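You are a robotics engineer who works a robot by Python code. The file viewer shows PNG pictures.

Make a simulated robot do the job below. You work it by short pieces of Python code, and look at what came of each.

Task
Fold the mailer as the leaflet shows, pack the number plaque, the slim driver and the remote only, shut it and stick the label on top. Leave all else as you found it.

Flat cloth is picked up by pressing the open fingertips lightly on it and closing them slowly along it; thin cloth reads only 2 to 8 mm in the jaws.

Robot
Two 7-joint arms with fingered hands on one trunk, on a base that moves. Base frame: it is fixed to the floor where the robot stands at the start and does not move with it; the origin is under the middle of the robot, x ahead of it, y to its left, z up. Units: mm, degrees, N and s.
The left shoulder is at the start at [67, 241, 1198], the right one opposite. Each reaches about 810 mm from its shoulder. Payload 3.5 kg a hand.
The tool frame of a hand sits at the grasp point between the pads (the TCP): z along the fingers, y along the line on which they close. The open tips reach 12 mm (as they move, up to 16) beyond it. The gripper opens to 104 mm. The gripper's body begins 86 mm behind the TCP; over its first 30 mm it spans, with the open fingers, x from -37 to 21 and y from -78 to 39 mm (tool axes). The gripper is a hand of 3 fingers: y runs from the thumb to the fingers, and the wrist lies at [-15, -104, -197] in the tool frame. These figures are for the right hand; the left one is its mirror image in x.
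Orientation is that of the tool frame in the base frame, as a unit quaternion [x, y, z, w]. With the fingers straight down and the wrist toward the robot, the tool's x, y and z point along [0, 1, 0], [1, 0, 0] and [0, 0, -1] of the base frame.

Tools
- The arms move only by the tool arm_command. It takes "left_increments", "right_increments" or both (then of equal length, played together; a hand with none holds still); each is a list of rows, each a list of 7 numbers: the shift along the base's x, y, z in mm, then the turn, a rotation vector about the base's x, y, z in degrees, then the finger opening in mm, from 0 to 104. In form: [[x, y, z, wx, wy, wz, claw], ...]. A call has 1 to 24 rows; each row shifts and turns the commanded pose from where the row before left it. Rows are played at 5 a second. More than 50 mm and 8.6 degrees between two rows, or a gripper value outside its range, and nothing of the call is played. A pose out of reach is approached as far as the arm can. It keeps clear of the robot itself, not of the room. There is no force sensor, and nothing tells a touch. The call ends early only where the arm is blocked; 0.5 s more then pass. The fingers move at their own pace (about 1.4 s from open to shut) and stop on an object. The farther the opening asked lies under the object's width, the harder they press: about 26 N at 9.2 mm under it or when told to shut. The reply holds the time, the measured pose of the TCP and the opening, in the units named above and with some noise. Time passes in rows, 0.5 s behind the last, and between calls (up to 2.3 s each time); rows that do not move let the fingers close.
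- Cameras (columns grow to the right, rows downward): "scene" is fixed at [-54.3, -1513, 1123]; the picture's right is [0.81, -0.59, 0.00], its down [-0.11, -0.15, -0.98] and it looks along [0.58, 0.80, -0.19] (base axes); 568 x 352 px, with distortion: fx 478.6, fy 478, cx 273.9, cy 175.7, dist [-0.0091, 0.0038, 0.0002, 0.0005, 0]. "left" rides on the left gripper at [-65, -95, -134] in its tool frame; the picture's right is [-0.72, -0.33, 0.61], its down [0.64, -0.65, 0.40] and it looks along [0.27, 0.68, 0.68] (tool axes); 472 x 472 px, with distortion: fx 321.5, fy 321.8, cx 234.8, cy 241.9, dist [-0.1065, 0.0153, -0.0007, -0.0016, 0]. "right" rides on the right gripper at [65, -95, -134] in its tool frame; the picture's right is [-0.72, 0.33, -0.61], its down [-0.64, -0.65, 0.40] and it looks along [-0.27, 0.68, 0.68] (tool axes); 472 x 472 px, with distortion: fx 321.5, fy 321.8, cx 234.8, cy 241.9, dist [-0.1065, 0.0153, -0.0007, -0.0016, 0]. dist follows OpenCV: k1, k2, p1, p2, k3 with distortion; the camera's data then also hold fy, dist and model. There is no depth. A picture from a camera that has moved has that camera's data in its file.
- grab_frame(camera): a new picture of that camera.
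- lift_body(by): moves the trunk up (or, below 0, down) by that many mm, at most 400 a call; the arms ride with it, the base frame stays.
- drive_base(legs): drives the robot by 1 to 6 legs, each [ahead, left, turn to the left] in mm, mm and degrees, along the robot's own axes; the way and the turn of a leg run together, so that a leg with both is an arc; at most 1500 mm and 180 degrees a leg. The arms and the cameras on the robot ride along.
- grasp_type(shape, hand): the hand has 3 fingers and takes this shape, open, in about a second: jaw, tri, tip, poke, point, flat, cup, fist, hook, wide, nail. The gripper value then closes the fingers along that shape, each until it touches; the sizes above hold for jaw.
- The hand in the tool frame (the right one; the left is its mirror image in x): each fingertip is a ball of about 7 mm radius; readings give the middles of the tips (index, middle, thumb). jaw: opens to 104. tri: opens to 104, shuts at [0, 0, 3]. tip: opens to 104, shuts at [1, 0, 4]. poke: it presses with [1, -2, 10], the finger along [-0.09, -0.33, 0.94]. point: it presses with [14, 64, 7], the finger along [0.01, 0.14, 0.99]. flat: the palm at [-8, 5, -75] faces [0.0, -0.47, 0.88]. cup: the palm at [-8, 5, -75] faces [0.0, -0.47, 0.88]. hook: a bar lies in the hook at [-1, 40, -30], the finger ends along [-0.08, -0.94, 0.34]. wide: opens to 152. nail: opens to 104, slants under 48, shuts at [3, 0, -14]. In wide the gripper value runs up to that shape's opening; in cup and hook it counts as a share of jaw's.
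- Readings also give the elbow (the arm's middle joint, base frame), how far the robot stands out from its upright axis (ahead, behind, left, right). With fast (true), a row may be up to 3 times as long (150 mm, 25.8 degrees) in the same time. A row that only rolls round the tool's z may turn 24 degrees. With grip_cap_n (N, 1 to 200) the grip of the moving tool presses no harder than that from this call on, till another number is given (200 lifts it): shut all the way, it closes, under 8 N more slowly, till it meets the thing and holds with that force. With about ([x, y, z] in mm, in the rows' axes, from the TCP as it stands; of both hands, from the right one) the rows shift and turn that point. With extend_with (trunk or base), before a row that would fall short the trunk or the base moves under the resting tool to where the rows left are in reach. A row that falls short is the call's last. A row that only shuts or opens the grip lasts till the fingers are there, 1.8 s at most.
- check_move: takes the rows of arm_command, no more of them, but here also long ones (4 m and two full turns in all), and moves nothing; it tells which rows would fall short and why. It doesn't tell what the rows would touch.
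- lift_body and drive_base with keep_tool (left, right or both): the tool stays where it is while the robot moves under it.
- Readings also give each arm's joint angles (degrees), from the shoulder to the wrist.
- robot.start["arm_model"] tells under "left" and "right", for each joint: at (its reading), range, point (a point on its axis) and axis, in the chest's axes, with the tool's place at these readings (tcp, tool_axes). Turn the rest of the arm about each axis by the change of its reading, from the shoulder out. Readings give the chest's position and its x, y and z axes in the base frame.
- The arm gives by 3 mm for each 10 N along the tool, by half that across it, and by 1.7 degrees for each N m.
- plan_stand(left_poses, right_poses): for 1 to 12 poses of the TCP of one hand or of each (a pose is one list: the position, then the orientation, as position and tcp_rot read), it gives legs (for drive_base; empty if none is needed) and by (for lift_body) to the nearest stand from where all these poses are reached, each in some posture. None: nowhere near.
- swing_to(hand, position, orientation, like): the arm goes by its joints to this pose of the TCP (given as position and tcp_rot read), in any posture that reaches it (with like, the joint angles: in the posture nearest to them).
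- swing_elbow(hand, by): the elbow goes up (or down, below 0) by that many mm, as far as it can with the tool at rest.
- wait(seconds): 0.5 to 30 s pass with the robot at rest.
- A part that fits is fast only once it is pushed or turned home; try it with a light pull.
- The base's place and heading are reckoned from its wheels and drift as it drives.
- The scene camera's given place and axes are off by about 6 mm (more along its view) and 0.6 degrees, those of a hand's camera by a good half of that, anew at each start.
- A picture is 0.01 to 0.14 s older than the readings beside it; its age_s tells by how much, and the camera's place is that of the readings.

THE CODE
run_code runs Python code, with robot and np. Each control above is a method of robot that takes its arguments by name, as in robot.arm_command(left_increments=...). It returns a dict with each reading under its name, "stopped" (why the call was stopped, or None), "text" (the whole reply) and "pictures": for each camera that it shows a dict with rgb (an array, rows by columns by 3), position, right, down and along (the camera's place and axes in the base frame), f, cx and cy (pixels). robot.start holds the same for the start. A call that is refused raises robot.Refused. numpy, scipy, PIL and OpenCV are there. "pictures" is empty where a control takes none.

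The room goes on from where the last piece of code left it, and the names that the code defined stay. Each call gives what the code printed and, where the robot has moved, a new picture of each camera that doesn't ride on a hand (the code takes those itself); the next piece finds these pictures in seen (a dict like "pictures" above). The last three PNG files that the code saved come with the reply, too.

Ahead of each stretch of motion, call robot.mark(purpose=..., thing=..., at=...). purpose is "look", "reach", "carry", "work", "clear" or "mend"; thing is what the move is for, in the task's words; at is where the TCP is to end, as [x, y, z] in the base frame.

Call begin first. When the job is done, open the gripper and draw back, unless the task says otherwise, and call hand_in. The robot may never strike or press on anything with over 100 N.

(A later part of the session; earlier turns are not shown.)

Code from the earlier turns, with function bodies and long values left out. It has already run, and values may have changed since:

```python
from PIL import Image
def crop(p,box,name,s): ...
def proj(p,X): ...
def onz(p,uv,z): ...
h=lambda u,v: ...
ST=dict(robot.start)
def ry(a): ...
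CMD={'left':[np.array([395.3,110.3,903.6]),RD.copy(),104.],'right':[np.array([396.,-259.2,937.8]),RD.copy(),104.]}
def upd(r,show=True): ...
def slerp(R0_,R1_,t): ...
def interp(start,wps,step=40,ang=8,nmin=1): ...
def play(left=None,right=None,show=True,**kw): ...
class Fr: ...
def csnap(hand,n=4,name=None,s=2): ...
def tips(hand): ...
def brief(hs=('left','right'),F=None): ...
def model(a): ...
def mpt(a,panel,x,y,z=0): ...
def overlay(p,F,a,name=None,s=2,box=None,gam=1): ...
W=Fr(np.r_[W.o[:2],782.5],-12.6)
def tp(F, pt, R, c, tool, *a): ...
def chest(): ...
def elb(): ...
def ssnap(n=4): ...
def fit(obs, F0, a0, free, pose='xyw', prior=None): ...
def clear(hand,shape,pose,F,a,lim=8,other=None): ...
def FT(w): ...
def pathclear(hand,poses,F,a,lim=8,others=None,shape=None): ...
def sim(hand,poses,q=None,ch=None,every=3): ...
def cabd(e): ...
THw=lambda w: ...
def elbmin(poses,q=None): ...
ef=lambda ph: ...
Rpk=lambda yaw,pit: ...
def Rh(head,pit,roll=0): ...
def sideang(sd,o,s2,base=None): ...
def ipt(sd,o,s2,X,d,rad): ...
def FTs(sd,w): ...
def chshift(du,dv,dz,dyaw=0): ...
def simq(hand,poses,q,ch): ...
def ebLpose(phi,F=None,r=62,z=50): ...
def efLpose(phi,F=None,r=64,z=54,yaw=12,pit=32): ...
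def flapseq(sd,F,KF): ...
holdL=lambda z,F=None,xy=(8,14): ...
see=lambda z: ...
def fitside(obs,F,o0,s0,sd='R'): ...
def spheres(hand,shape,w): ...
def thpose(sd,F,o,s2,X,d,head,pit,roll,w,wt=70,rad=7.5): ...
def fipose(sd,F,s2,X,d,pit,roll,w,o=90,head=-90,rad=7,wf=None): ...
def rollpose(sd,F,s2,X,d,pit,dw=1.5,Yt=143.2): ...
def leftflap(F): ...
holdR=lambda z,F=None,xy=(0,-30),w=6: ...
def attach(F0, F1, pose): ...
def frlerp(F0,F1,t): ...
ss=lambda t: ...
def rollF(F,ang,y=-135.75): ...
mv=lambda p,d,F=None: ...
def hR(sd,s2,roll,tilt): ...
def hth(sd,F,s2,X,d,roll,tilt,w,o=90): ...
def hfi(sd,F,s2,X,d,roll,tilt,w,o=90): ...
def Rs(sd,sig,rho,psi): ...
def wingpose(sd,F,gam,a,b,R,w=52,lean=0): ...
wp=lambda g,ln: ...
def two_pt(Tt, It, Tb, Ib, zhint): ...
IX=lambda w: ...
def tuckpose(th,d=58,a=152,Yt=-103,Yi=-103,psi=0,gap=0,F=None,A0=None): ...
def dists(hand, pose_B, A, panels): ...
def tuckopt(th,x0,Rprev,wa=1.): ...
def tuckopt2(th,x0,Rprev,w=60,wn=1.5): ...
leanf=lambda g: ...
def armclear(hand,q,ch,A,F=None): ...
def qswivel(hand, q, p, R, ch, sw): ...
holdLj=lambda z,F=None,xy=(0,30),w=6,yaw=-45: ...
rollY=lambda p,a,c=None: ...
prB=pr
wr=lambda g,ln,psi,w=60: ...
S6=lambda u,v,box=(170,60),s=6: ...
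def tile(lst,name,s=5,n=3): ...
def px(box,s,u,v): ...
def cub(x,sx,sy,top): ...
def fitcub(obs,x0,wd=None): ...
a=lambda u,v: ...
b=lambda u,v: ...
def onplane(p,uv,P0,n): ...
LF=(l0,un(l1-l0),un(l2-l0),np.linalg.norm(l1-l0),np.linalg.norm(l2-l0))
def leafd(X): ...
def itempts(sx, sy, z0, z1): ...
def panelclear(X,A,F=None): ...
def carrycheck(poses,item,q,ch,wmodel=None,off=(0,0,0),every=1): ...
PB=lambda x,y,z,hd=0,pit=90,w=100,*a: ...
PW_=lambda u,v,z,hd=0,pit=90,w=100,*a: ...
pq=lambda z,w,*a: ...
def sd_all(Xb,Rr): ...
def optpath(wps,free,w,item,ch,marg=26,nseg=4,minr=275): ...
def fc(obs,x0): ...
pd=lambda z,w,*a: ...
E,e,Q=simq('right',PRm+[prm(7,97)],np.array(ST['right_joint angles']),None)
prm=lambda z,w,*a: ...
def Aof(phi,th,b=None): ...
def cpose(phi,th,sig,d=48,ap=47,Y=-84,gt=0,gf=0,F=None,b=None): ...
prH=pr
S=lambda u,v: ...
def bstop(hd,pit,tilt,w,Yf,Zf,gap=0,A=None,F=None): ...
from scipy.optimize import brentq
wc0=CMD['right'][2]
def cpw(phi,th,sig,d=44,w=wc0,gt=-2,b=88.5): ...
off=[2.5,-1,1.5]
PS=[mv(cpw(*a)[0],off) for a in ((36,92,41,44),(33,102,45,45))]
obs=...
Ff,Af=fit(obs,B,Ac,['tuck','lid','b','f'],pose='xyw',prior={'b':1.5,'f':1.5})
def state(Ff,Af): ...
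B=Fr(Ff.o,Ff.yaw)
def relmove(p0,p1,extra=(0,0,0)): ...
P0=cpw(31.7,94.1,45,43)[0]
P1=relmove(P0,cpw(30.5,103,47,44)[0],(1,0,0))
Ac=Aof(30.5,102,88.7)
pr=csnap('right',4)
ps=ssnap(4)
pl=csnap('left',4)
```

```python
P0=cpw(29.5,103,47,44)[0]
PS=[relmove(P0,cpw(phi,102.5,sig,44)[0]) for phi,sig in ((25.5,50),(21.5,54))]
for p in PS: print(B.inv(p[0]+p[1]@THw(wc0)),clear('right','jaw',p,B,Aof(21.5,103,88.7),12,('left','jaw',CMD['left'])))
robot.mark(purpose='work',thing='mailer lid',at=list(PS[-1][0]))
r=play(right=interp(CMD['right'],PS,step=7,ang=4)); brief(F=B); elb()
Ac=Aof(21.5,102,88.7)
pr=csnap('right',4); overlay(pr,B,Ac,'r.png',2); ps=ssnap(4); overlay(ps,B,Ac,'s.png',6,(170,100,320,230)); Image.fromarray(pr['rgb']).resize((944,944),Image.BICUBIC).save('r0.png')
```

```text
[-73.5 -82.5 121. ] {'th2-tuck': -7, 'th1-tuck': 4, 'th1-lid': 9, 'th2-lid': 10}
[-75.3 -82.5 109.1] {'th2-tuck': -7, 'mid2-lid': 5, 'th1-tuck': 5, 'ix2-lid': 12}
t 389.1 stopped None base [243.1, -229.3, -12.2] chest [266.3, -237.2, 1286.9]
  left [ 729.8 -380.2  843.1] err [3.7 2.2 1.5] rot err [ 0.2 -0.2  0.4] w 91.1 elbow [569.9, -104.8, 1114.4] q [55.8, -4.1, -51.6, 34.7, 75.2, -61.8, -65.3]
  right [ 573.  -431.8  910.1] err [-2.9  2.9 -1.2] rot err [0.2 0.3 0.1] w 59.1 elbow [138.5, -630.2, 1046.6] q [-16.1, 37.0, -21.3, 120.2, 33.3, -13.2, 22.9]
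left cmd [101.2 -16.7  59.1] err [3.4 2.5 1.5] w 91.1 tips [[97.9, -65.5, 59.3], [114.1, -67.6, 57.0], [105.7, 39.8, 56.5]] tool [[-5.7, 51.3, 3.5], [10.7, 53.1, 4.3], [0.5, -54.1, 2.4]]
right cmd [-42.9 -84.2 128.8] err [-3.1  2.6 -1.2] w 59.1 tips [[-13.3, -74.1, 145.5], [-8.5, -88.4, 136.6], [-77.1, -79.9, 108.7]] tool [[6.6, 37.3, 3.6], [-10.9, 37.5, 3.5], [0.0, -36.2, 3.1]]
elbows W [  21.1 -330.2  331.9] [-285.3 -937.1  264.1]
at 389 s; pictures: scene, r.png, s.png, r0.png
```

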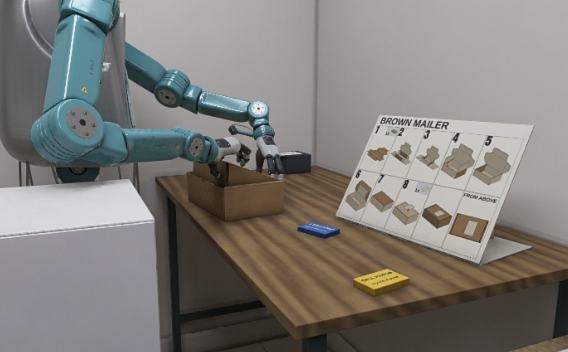

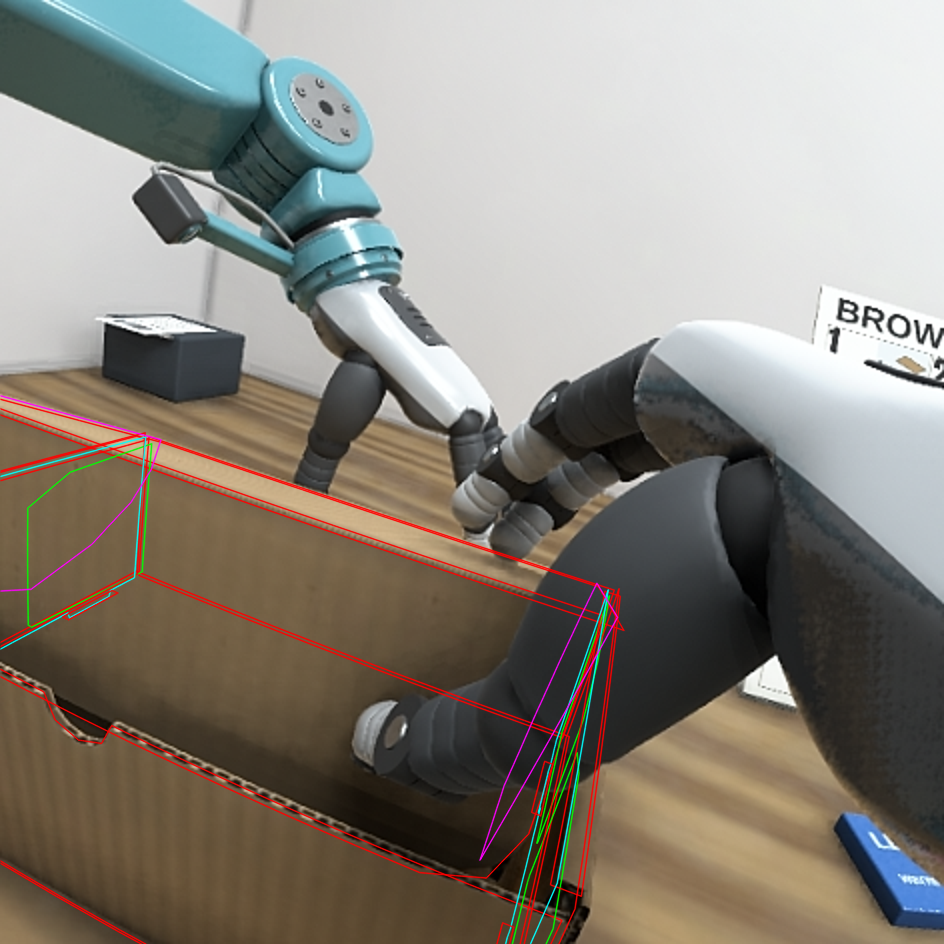

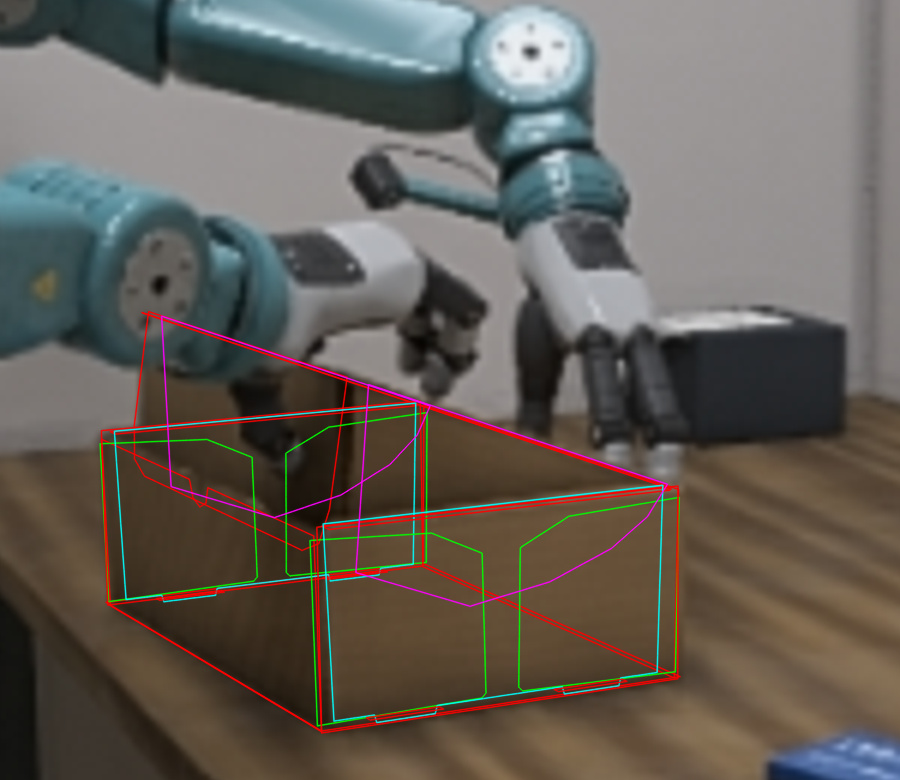

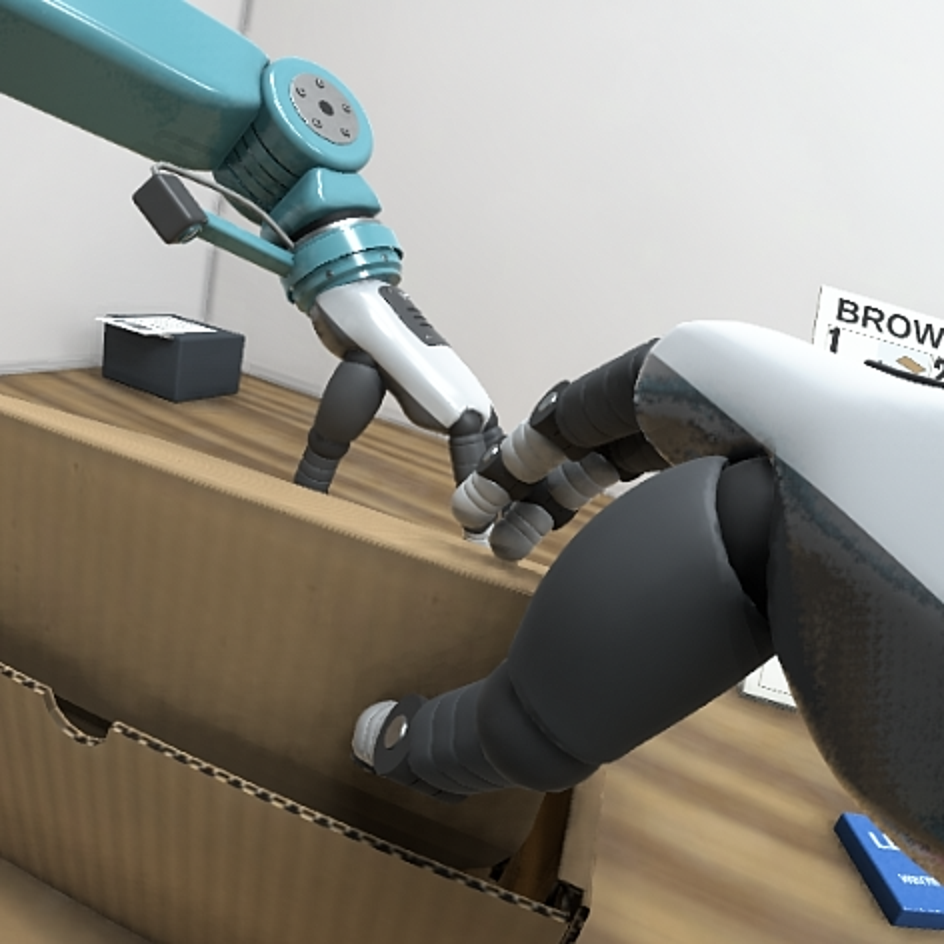

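```python
def fpose(phi,R,ap=52,Y=-80,w=wc0,dz=0,b=88.7):
    A=Aof(phi,90,b); nl=-model(A)['lid'][0][:3,2]; rad=6.4+8.5*abs(nl@R[:,0])
    return tp(B,mpt(A,'lid',346-ap,Y,-2.5-rad-dz),R,w,FT(w))
def thwall(phi):
    f=lambda th:(lambda T:((np.array([-88.7,0,84.3])-T[:3,3])@T[:3,2])+2.5)(model(Aof(phi,th,88.7))['tuck'][0])
    return max(brentq(f,40,130),85)
Rc=B.R.T@CMD['right'][1]; Rf=Rh(12,99)
PF=[fpose(phi,slerp(Rc,Rf,s),ap=ap) for phi,s,ap in ((20,.14,56),(18.5,.3,56),(16,.46,55),(13,.62,54),(9.5,.76,53),(6,.88,52),(2.5,1,52),(0,1,52))]
for p,phi in zip(PF,(20,18.5,16,13,9.5,6,2.5,0)):
    print(phi,'%.0f'%thwall(phi),B.inv(p[0]).round(0),'thumb',B.inv(p[0]+p[1]@THw(wc0)).round(0),clear('right','jaw',p,B,Aof(phi,thwall(phi),88.7),10,('left','jaw',CMD['left'])))
E,e,Q=simq('right',PF,np.array(ST['right_joint angles']),None); print([round(cabd(x)) for x in E],Q[-1].round(0))
```

```text
20 93 [-49. -82. 125.] thumb [-82. -82. 108.] {'th2-tuck': -7, 'mid2-lid': 0, 'ix2-lid': 6, 'th1-tuck': 7}
18.5 92 [-51. -83. 125.] thumb [-86. -86. 111.] {'th2-tuck': -3, 'mid2-lid': 0, 'ix2-lid': 5, 'th1-tuck': 10}
16 89 [-54. -84. 124.] thumb [-90. -89. 113.] {'mid2-lid': 0, 'th2-tuck': 2, 'ix2-lid': 4}
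13 86 [-57. -85. 121.] thumb [-94. -91. 115.] {'mid2-lid': 0, 'ix2-lid': 3, 'th2-tuck': 7}
9.5 85 [-60. -85. 118.] thumb [-97. -92. 114.] {'mid2-lid': 0, 'ix2-lid': 2}
6 85 [-62. -85. 113.] thumb [-99. -93. 113.] {'mid2-lid': 0, 'ix2-lid': 1}
2.5 85 [-63. -85. 108.] thumb [-100.  -93.  111.] {'ix2-lid': 0, 'mid2-lid': 0}
Traceback (most recent call last):
  File "code219", line 10, in <module>
    print(phi,'%.0f'%thwall(phi),B.inv(p[0]).round(0),'thumb',B.inv(p[0]+p[1]@THw(wc0)).round(0),clear('right','jaw',p,B,Aof(phi,thwall(phi),88.7),10,('left','jaw',CMD['left'])))
                     ~~~~~~^^^^^
  File "code219", line 6, in thwall
    return max(brentq(f,40,130),85)
               ~~~~~~^^^^^^^^^^
ValueError: f(a) and f(b) must have different signs
at 389 s; pictures: none, as the robot has not moved
```

```python
E,e,Q=simq('right',PF,np.array(ST['right_joint angles']),None); cb=[round(cabd(x)) for x in E]; print(cb,Q[-1].round(0))
if min(cb)>72:
    robot.mark(purpose='work',thing='mailer lid',at=list(PF[-1][0]))
    r=play(right=interp(CMD['right'],PF,step=12,ang=8)); brief(F=B); elb()
    Ac=Aof(0,86,88.7)
    pr=csnap('right',4,'r0.png'); ps=ssnap(4); overlay(ps,B,Ac,'s.png',6,(170,100,320,230)); pl=csnap('left',4); overlay(pl,B,Ac,'l.png',2);
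```

```text
[89, 82, 75, 69, 65, 65, 69, 68] [  9.  24. -34. 126.  12. -89.  24.]
at 389 s; pictures: none, as the robot has not moved
```

```python
for hd in (25,35,45):
    Rf=Rh(hd,99)
    PF=[fpose(phi,slerp(Rc,Rf,s),ap=ap,Y=Y) for phi,s,ap,Y in ((20,.14,56,-80),(18.5,.3,55,-79),(16,.46,52,-78),(13,.62,49,-77),(9.5,.76,47,-76),(6,.88,45,-75),(2.5,1,44,-75),(0,1,44,-75))]
    E,e,Q=simq('right',PF,np.array(ST['right_joint angles']),None); cb=[round(cabd(x)) for x in E]; print(hd,cb,Q[-1].round(0))
    print([clear('right','jaw',p,B,Aof(phi,th,88.7),12).get('th2-tuck') for p,phi,th in zip(PF,(20,18.5,16,13,9.5,6,2.5,0),(93,92,89,86,85,85,85,85))],[B.inv(p[0]+p[1]@THw(wc0)).round(0).tolist() for p in PF[3::2]])
```

```text
25 [95, 93, 92, 89, 86, 84, 86, 84] [ 13.  32. -38. 126.  23. -83.  19.]
[-8, -3, 3, 9, None, None, None, None] [[-97.0, -98.0, 114.0], [-102.0, -102.0, 113.0], [-103.0, -104.0, 106.0]]
35 [100, 104, 107, 109, 107, 108, 113, 111] [ 19.  38. -43. 124.  33. -77.  13.]
[-8, -4, 1, 6, 9, 12, None, None] [[-94.0, -106.0, 113.0], [-97.0, -112.0, 112.0], [-97.0, -115.0, 106.0]]
45 [105, 116, 125, 130, 133, 136, 142, 140] [ 25.  43. -48. 121.  42. -71.   5.]
[-9, -5, -2, 2, 4, 6, None, None] [[-90.0, -113.0, 112.0], [-91.0, -122.0, 112.0], [-89.0, -125.0, 106.0]]
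at 389 s; pictures: none, as the robot has not moved
```

```python
Rf=Rh(28,99)
PF=[fpose(phi,slerp(Rc,Rf,s),ap=ap,Y=Y) for phi,s,ap,Y in ((20,.14,56,-80),(18.5,.3,55,-79),(16,.46,52,-78),(13,.62,49,-77),(9.5,.76,47,-76),(6,.88,45,-75),(2.5,1,44,-75),(0,1,44,-75))]
robot.mark(purpose='work',thing='mailer lid',at=list(PF[-1][0]))
r=play(right=interp(CMD['right'],PF,step=12,ang=8)); brief(F=B); elb()
Ac=Aof(0,86,88.7)
pr=csnap('right',4,'r0.png'); ps=ssnap(4); overlay(ps,B,Ac,'s.png',6,(170,100,320,230)); pl=csnap('left',4); overlay(pl,B,Ac,'l.png',2);
```

```text
t 391.9 stopped None base [243.1, -229.3, -12.2] chest [266.3, -237.3, 1286.9]
  left [ 729.1 -380.6  842.9] err [3.  1.8 1.3] rot err [ 0.2 -0.1  0.1] w 91.8 elbow [567.7, -106.1, 1114.9] q [55.9, -4.3, -51.6, 34.5, 75.2, -62.0, -65.6]
  right [ 547.6 -435.9  883.8] err [-2.5  1.5 -1.8] rot err [ 0.  -0.2 -0.1] w 58.1 elbow [265.7, -638.3, 1032.2] q [13.9, 33.6, -39.4, 125.9, 25.3, -81.2, 17.2]
left cmd [101.2 -16.7  59.1] err [2.8 2.1 1.3] w 91.8 tips [[96.9, -67.7, 59.0], [113.2, -68.1, 56.8], [105.3, 39.3, 56.2]] tool [[-5.7, 53.1, 3.6], [10.7, 53.1, 4.3], [0.5, -54.1, 2.4]]
right cmd [-68.3 -89.6 103.1] err [-2.6  1.3 -1.8] w 58.1 tips [[-41.9, -65.5, 92.0], [-34.3, -82.0, 91.4], [-104.5, -105.6, 104.6]] tool [[6.6, 37.3, 3.6], [-11.5, 36.4, 4.4], [0.4, -37.9, 2.6]]
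elbows W [  19.2 -332.   332.4] [-159.4 -917.2  249.7]
at 392 s; pictures: scene, r0.png, s.png, l.png
```

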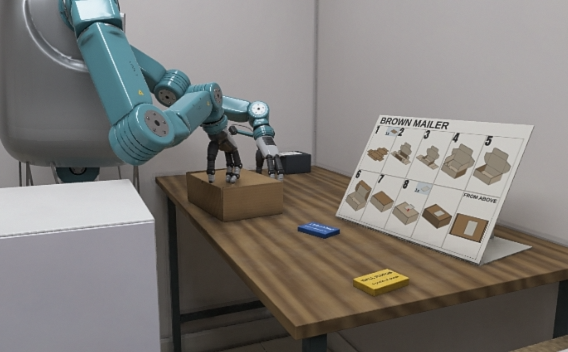

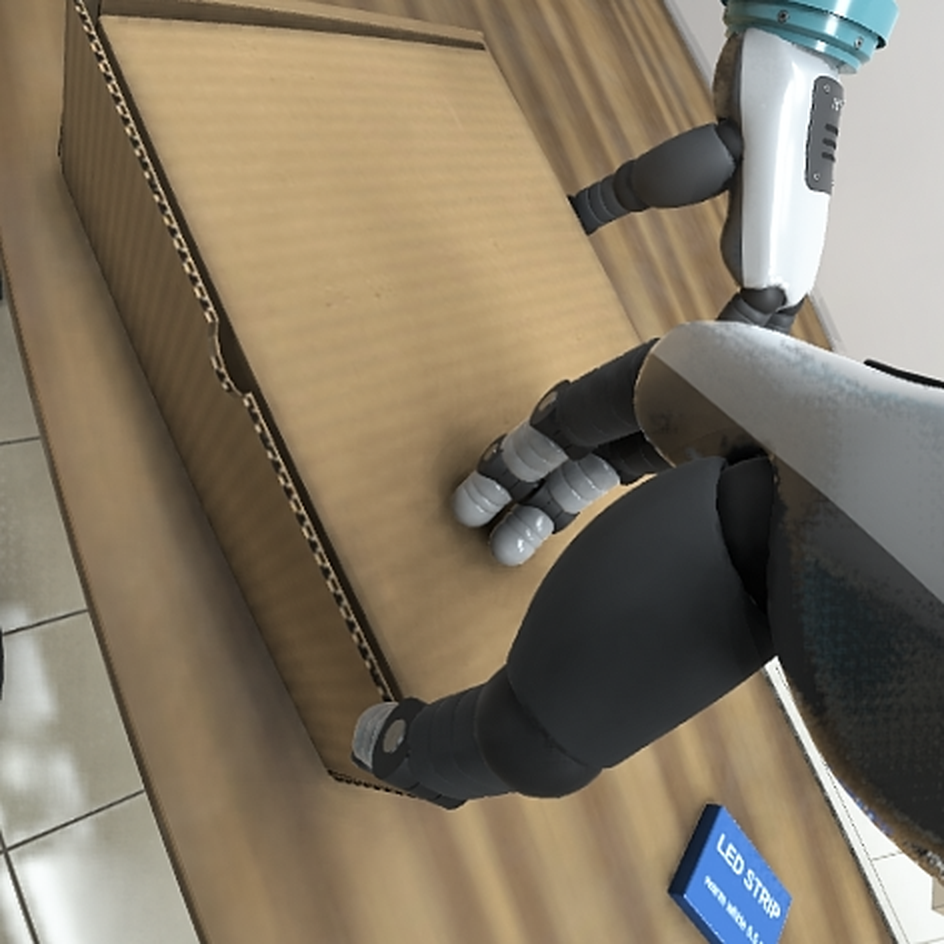

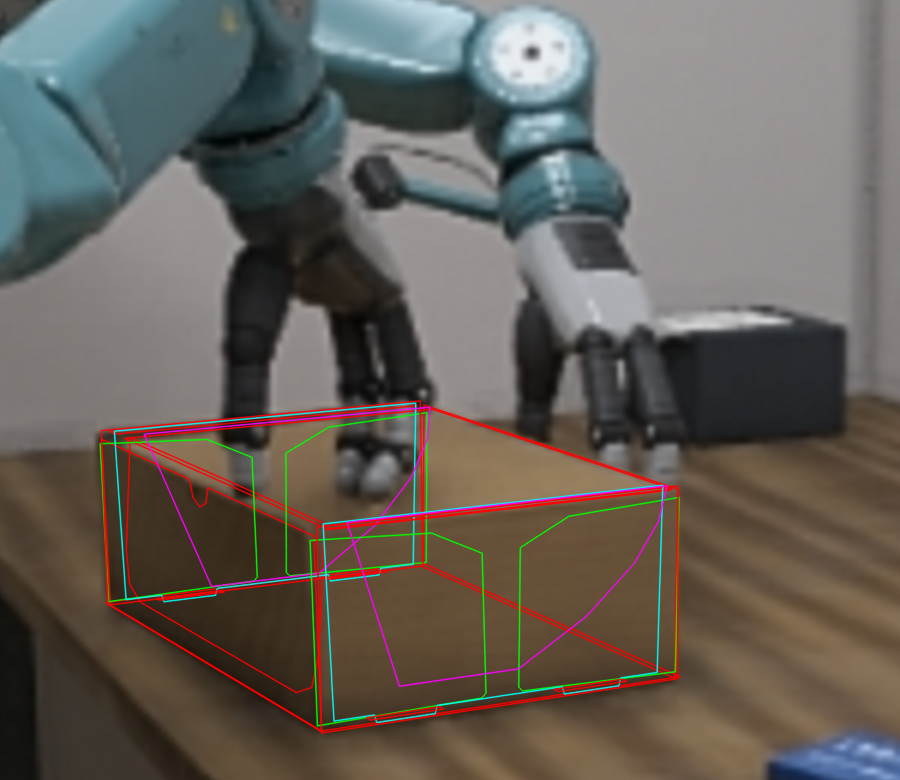

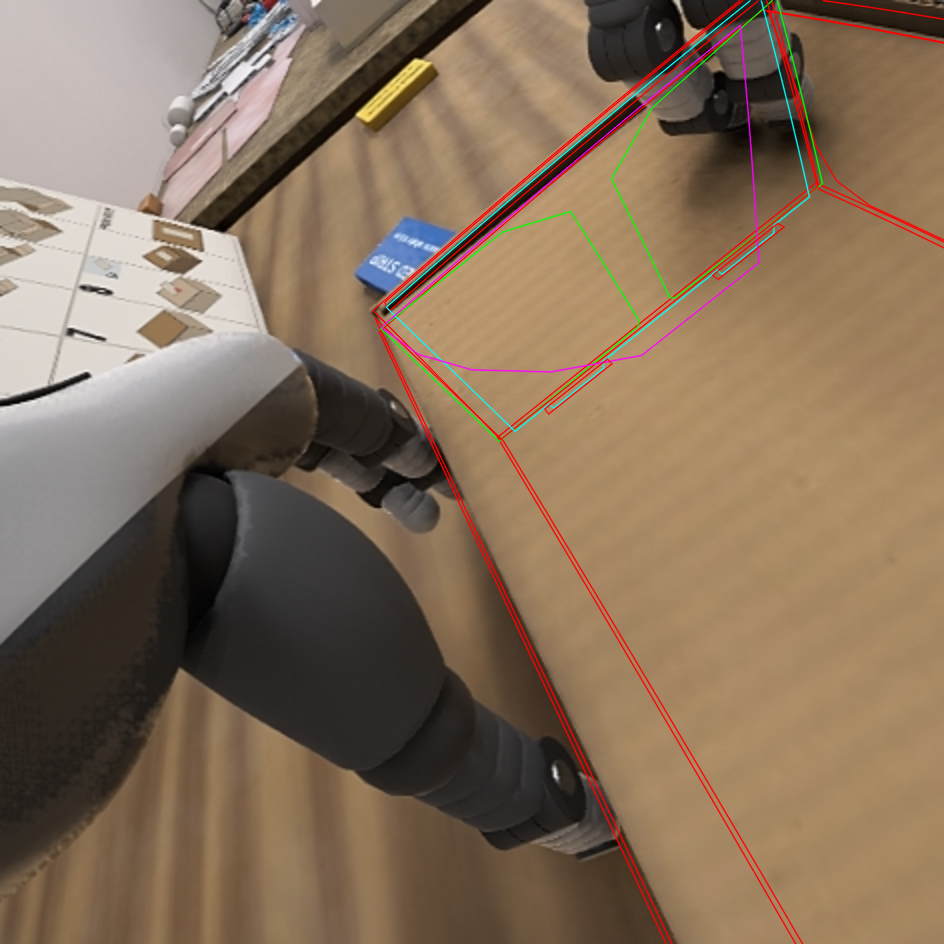

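```python
p=mv(CMD['right'],[0,-6,32])
robot.mark(purpose='clear',thing='mailer lid',at=list(p[0]))
r=play(right=[mv(CMD['right'],[0,0,6]),mv(CMD['right'],[0,-2,17]),p]); brief(('right',),F=B)
pr=csnap('right',4,'r0.png'); ps=ssnap(4); crop(ps,(170,120,320,230),'s.png',7); pl=csnap('left',4,'l.png')
```

```text
t 392.9 stopped None base [243.1, -229.3, -12.2] chest [266.4, -237.5, 1286.9]
  left [ 729.1 -380.6  842.8] err [3.  1.8 1.2] rot err [ 0.2 -0.1  0.1] w 91.8 elbow [567.7, -106.1, 1114.9] q [55.9, -4.3, -51.6, 34.5, 75.2, -62.0, -65.6]
  right [ 546.9 -441.4  915.1] err [-2.6  2.  -2.5] rot err [ 0.  -0.2 -0.2] w 58.6 elbow [277.2, -643.5, 1039.9] q [16.1, 34.7, -37.3, 130.3, 28.7, -86.3, 18.3]
right cmd [-68.3 -95.6 135.1] err [-2.7  1.7 -2.5] w 58.6 tips [[-42.0, -71.1, 123.3], [-34.6, -86.9, 123.2], [-104.7, -111.2, 135.9]] tool [[6.6, 37.3, 3.6], [-10.8, 36.5, 3.8], [0.4, -37.9, 2.6]]
at 393 s; pictures: scene, r0.png, s.png, l.png
```

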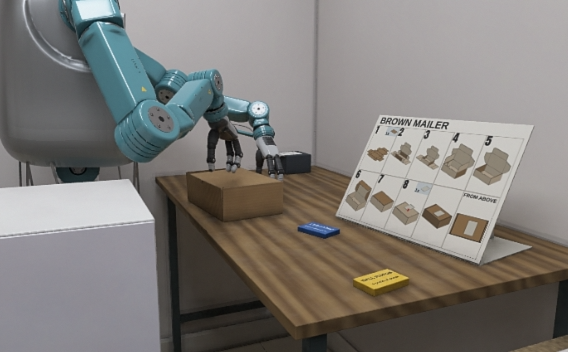

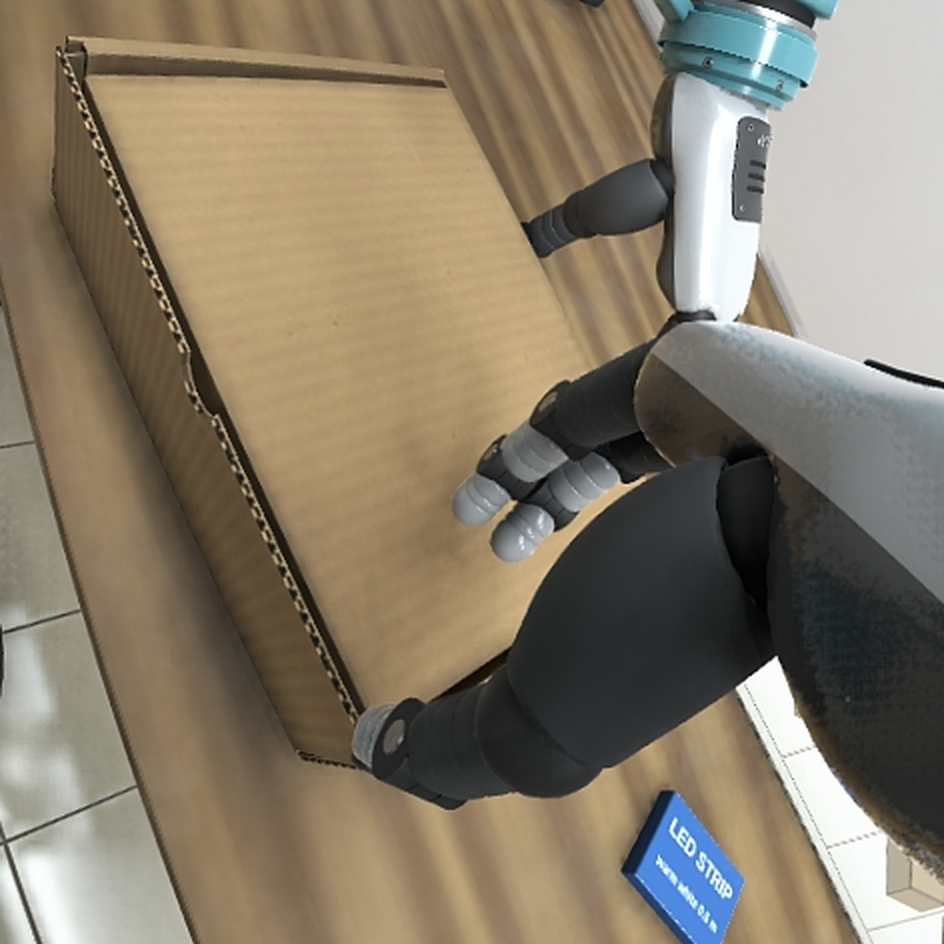

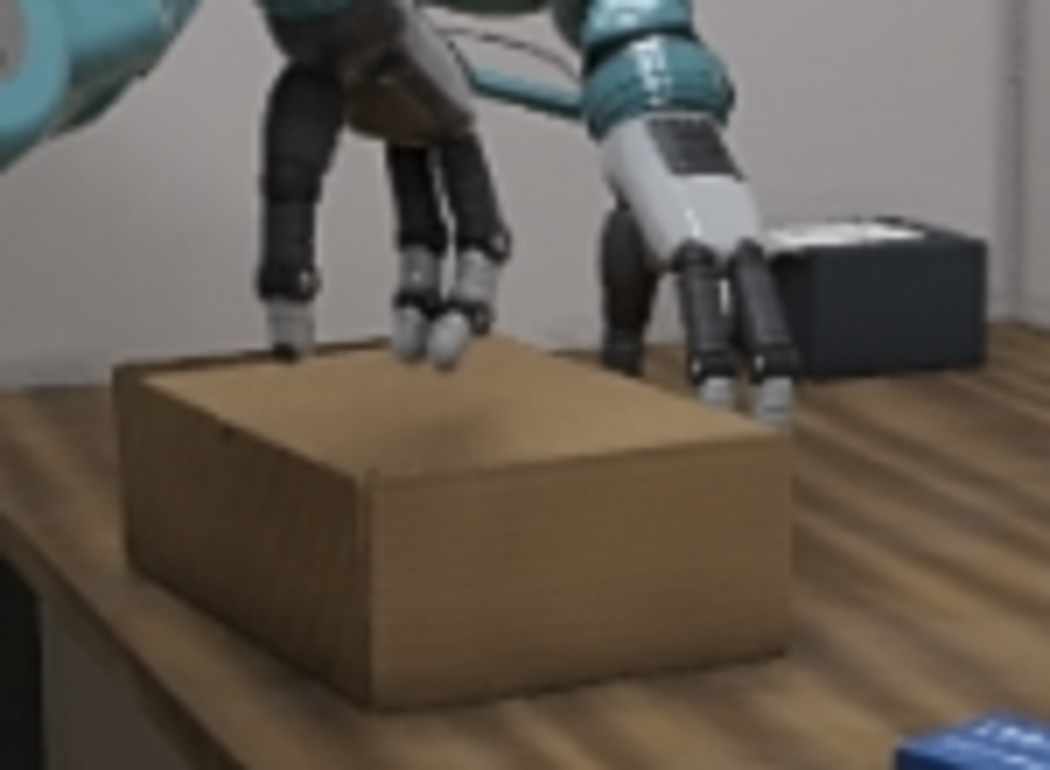

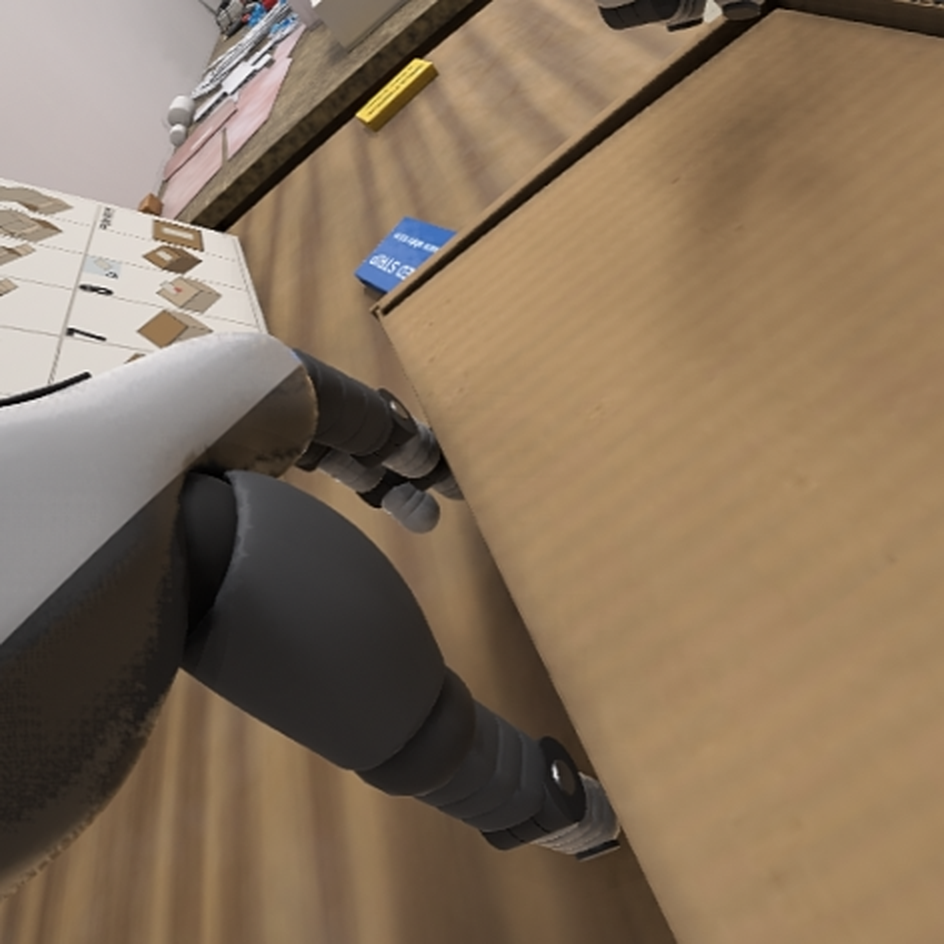

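```python
prS,plS=pr,pl
import cv2
def rectLF(p,ar,br,s=4):
    a=np.arange(ar[0],ar[1],1/s); b=np.arange(br[1],br[0],-1/s); A_,B_=np.meshgrid(a,b)
    X=W.p((LF[0]+A_[...,None]*LF[1]+B_[...,None]*LF[2]).reshape(-1,3))
    uv=np.array(proj(p,X)).reshape(A_.shape+(2,)).astype(np.float32)
    return cv2.remap(p['rgb'],uv[...,0],uv[...,1],cv2.INTER_CUBIC)
ps=ssnap(16); pl=csnap('left',12)
im=np.vstack([rectLF(ps,(160,430),(0,135),5),rectLF(pl,(160,430),(0,135),5)]); Image.fromarray(im).save('a.png')
print(tile([(prH,(5,110,105,220)),(prB,(50,195,150,305)),(ps,(240,110,340,220))],'b.png',s=6,n=3))
```

```text
(600, 660)
at 393 s; pictures: a.png, b.png
```

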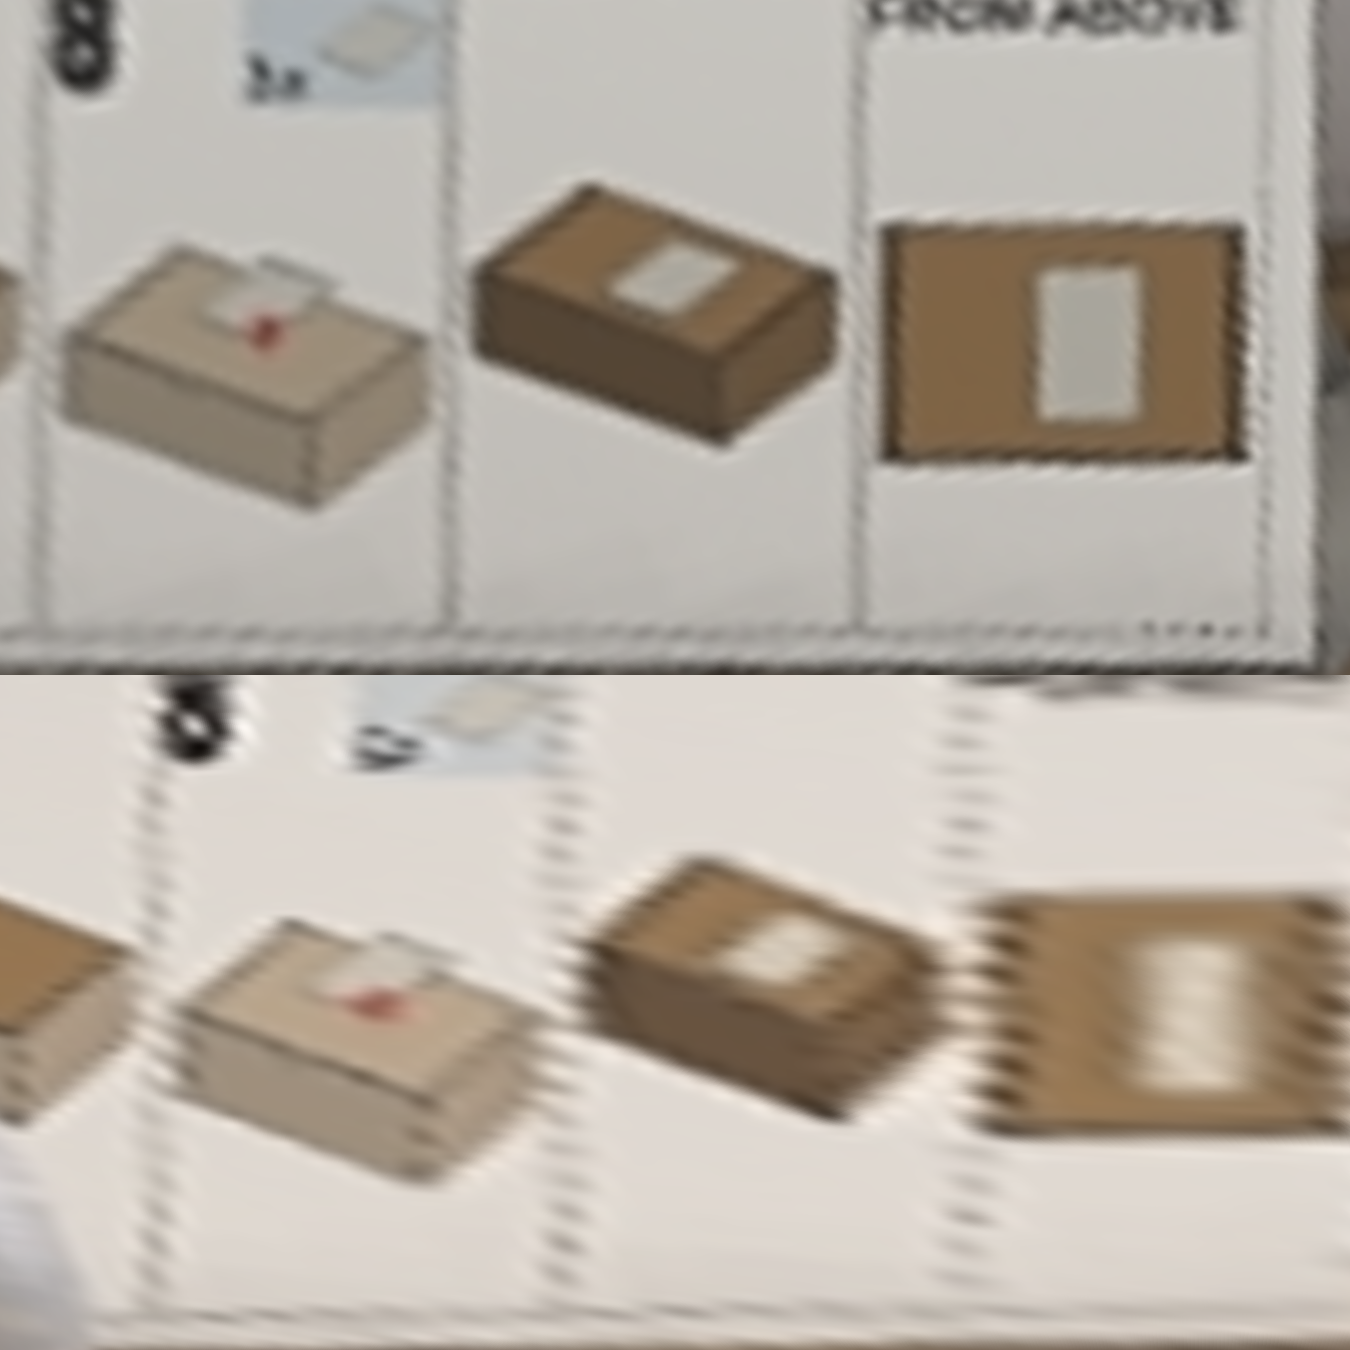

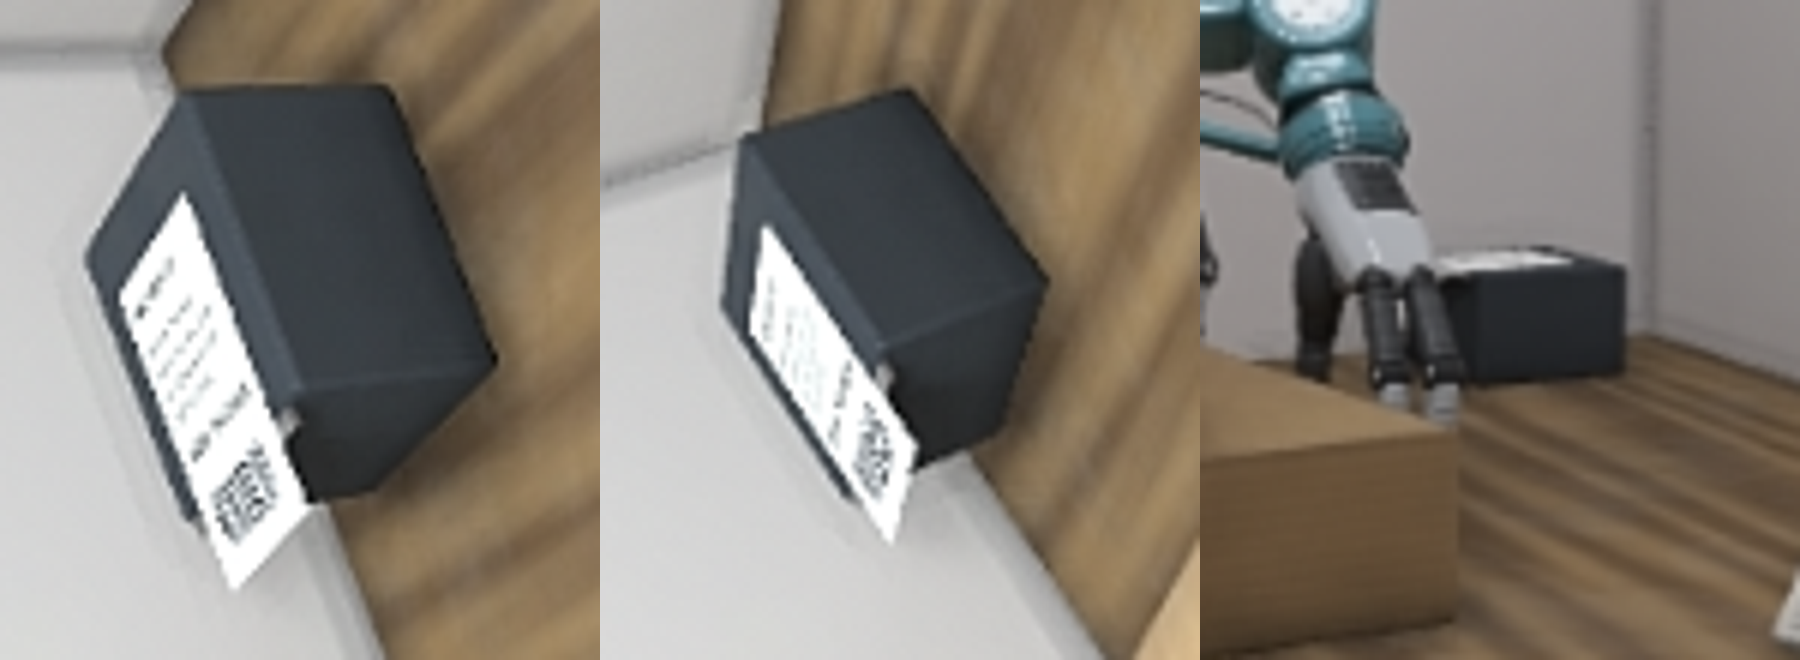

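```python
a=lambda u,v:px((5,110),6,u,v); b=lambda u,v:px((50,195),6,u-600,v); c=lambda u,v:px((240,110),6,u-1200,v)
BLK=fitcub([(prH,(1,-1,1),a(187,92)),(prH,(-1,-1,1),a(293,392)),(prH,(1,1,1),a(84,260)),(prH,(-1,-1,0),a(498,362)),(prH,(1,-1,0),a(387,84)),(prH,(-1,1,1),a(185,517)),
(prB,(1,-1,1),b(742,138)),(prB,(-1,-1,1),b(880,348)),(prB,(-1,-1,0),b(1048,280)),(prB,(1,-1,0),b(908,88)),(prB,(1,1,1),b(720,303)),(prB,(-1,1,0),b(1003,428)),
(ps,(1,-1,1),c(1626,265)),(ps,(1,-1,0),c(1627,374)),(ps,(-1,-1,0),c(1480,382)),(ps,(-1,-1,1),c(1480,275))],[550,-98,0,120,120,80])
for z in (BLK[5]-2.5,BLK[5]+0.5):
  print('z',z)
  for p,L in ((prH,[a(184,192),a(119,298),a(235,591),a(311,505)]),(prB,[b(765,226),b(749,325),b(890,546),b(919,445)])):
    print([W.inv(onz(p,uv,782.5+z))[:2].round(0).tolist() for uv in L])
print([cub(BLK,*s,1) for s in ((-1,1),(-1,-1))], [W.inv(cub(BLK,*s,1)).round(0) for s in ((-1,1),(-1,-1),(1,1),(1,-1))])
print('rail',W.inv(onz(prH,a(289,420),782.5+BLK[5]-5)))
```

```text
[546.2 -98.2   1.  106.4 114.7  73.4] [-0.8 -0.2  0.3 -0.4  0.3 -1.5 -0.   0.2  0.7  0.5  0.3  0.1 -0.1  0.7 -0.   0.4  0.1  0.6  0.6  0.3  0.3  0.6 -0.6  0.5  1.6  0.1  1.2  0.   1.9  0.7  2.
  0.1]
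z 70.85749788635935
[[576.0, -131.0], [573.0, -53.0], [458.0, -58.0], [461.0, -138.0]]
[[577.0, -129.0], [577.0, -56.0], [460.0, -55.0], [460.0, -138.0]]
z 73.85749788635935
[[573.0, -138.0], [570.0, -60.0], [456.0, -65.0], [459.0, -145.0]]
[[572.0, -137.0], [572.0, -64.0], [457.0, -63.0], [457.0, -145.0]]
[array([1092.4,   74. ,  853.4]), array([1069.4,  -38.4,  853.4])] [array([492., -42.,  71.]), array([ 494., -156.,   71.]), array([598., -40.,  71.]), array([ 600., -155.,   71.])]
rail [ 489.8 -140.    68.4]
at 393 s; pictures: none, as the robot has not moved
```

```python
chD=(chshift(36,0,-160)[0],W.R@ry(5)@W.R.T@chest()[1])
LG=lambda du,dz,w,pit=28,hd=10,*a:PW_(472+du,-97+du*np.tan(np.radians(hd))*0,71+dz,hd,pit,w,*a)
Lm=PW_(300,-330,255,-20,55,50)
PL1=interp(CMD['left'],[mv(CMD['left'],[14,25,12])[:2]+(85,),(B.p([125,120,150]),slerp(CMD['left'][1],Lm[1],.45),60),Lm])
Rp=PB(25,-215,150,62,72,6)
PR1=interp(CMD['right'],[Rp])
Acl=Aof(-1.5,86,88.7)
pathclear('left',PL1,B,Acl,10,PR1); pathclear('right',PR1,B,Acl,20,PL1)
ql=sim('left',PL1,every=3); qr=sim('right',PR1,every=3)
print('--low'); qr=sim('right',[Rp],qr,chD); E,e,Q=simq('right',[Rp],qr,chD); print(cabd(E[0]))
L2=(Lm[0]-[0,0,160],Lm[1],50)
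PL2=interp(L2,[LG(-45,14,40),LG(0,0,30)]); ql=sim('left',PL2,ql,chD,every=3)
for p in (L2,PL2[len(PL2)//2],PL2[-1]): print(clear('left','jaw',p,B,Acl,40))
```

```text
l 2 e0.0 q [ 47  16 -48  69  71 -59 -46] sw 45 elb [ -12 -222  298] wr [ 227 -367  285]
l 5 e0.0 q [ 35  32 -40  95  62 -49 -26] sw 48 elb [ -70 -143  286] wr [ 164 -294  311]
l 8 e0.0 q [ 28  35 -30 105  46 -43  -6] sw 46 elb [-102 -124  279] wr [ 135 -261  336]
l 11 e0.0 q [ 22  30 -17 111  27 -44  10] sw 36 elb [-121 -142  258] wr [ 118 -248  357]
r 2 e0.0 q [ 16  49 -27 118  61 -59 -14] sw 59 elb [-158 -984  304] wr [  71 -826  330]
r 5 e0.0 q [ 22  48 -22  92  98 -61 -64] sw 59 elb [-136 -985  313] wr [ 137 -928  305]
--low
r 0 e0.0 q [ 32  62 -13 113 105 -67 -41] sw 62 elb [ -108 -1030   217] wr [ 137 -928  305]
93.83439958854566
l 2 e0.0 q [ 17  28  -6 106  18 -27  11] sw 33 elb [-124 -144   82] wr [ 143 -190  151]
l 5 e0.0 q [24 22  3 84 11 -5  9] sw 23 elb [ -91 -171   79] wr [ 186 -138  102]
l 8 e0.0 q [40 19  0 55  9 12  8] sw 18 elb [ -20 -185  112] wr [ 250 -121   71]
{}
{}
{'cam-table': 27}
at 393 s; pictures: none, as the robot has not moved
```

```python
robot.mark(purpose='reach',thing='label',at=list(LG(0,0,0)[0]))
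r=play(left=PL1,right=PR1); elb()
if not r['stopped'] and W.inv(ST['left_elbow'])[1]<-95:
    r=robot.lift_body(by=-160,keep_tool='right'); upd(r,True); elb(); print(r['text'][:120]) if r['stopped'] else None
    CMD['left'][0]=CMD['left'][0]-[0,0,160]; brief(F=W); print(ST['chest axes'])
pl=csnap('left',4,'l.png'); pr=csnap('right',4); overlay(pr,B,Acl,'r.png',2);
```

```text
t 395.8 stopped None base [243.1, -229.3, -12.2] chest [266.4, -237.6, 1287.1]
  left [ 844.  -162.6 1040. ] err [1.9 2.8 2.5] rot err [-0.1  0.1 -0. ] w 49.3 elbow [479.8, 127.9, 1054.9] q [22.9, 34.0, -20.7, 111.0, 25.9, -42.2, 15.1]
  right [ 630.2 -568.9  930.9] err [ 0.2  2.9 -1.6] rot err [-0.   0.2  0. ] w 4.9 elbow [275.7, -706.6, 1092.3] q [21.8, 48.3, -22.7, 92.4, 98.0, -61.0, -63.9]
elbows W [-117.6 -122.8  272.4] [-134.7 -981.7  309.8]
t 399.0 stopped None base [243.1, -229.3, -12.2] chest [312.0, -247.0, 1129.3]
  left [ 842.4 -165.2  880.2] err [   0.3    0.2 -157.3] rot err [-0.  -0.1  0. ] w 49.3 elbow [487.1, 129.4, 878.7] q [21.6, 34.3, -16.4, 121.1, 22.9, -45.3, 16.4]
  right [ 629.7 -568.6  931.5] err [-0.3  3.2 -1. ] rot err [ 0.1 -0.1 -0. ] w 4.9 elbow [289.4, -760.5, 1000.8] q [30.1, 63.1, -10.1, 116.1, 105.1, -66.0, -40.4]
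elbows W [-110.8 -119.7   96.2] [ -109.6 -1031.3   218.3]
left cmd [ 300. -330.   95.] err [0.2 0.3 2.7] w 49.3 tips [[324.8, -344.2, 113.2], [331.1, -328.5, 112.8], [276.5, -320.9, 76.6]] tool [[-5.2, 31.9, 3.4], [11.7, 32.1, 4.1], [0.2, -32.8, 2.7]]
right cmd [ 181.6 -772.8  150. ] err [-1.  3. -1.] w 4.9 tips [[178.9, -757.4, 147.6], [195.4, -763.7, 148.7], [177.0, -778.9, 143.5]] tool [[6.1, 9.9, 4.7], [-11.5, 10.4, 3.7], [0.1, -11.0, 2.2]]
[[0.9571, -0.2123, -0.1973], [0.2166, 0.9763, 0.0], [0.1927, -0.0427, 0.9803]]
at 399 s; pictures: scene, l.png, r.png
```

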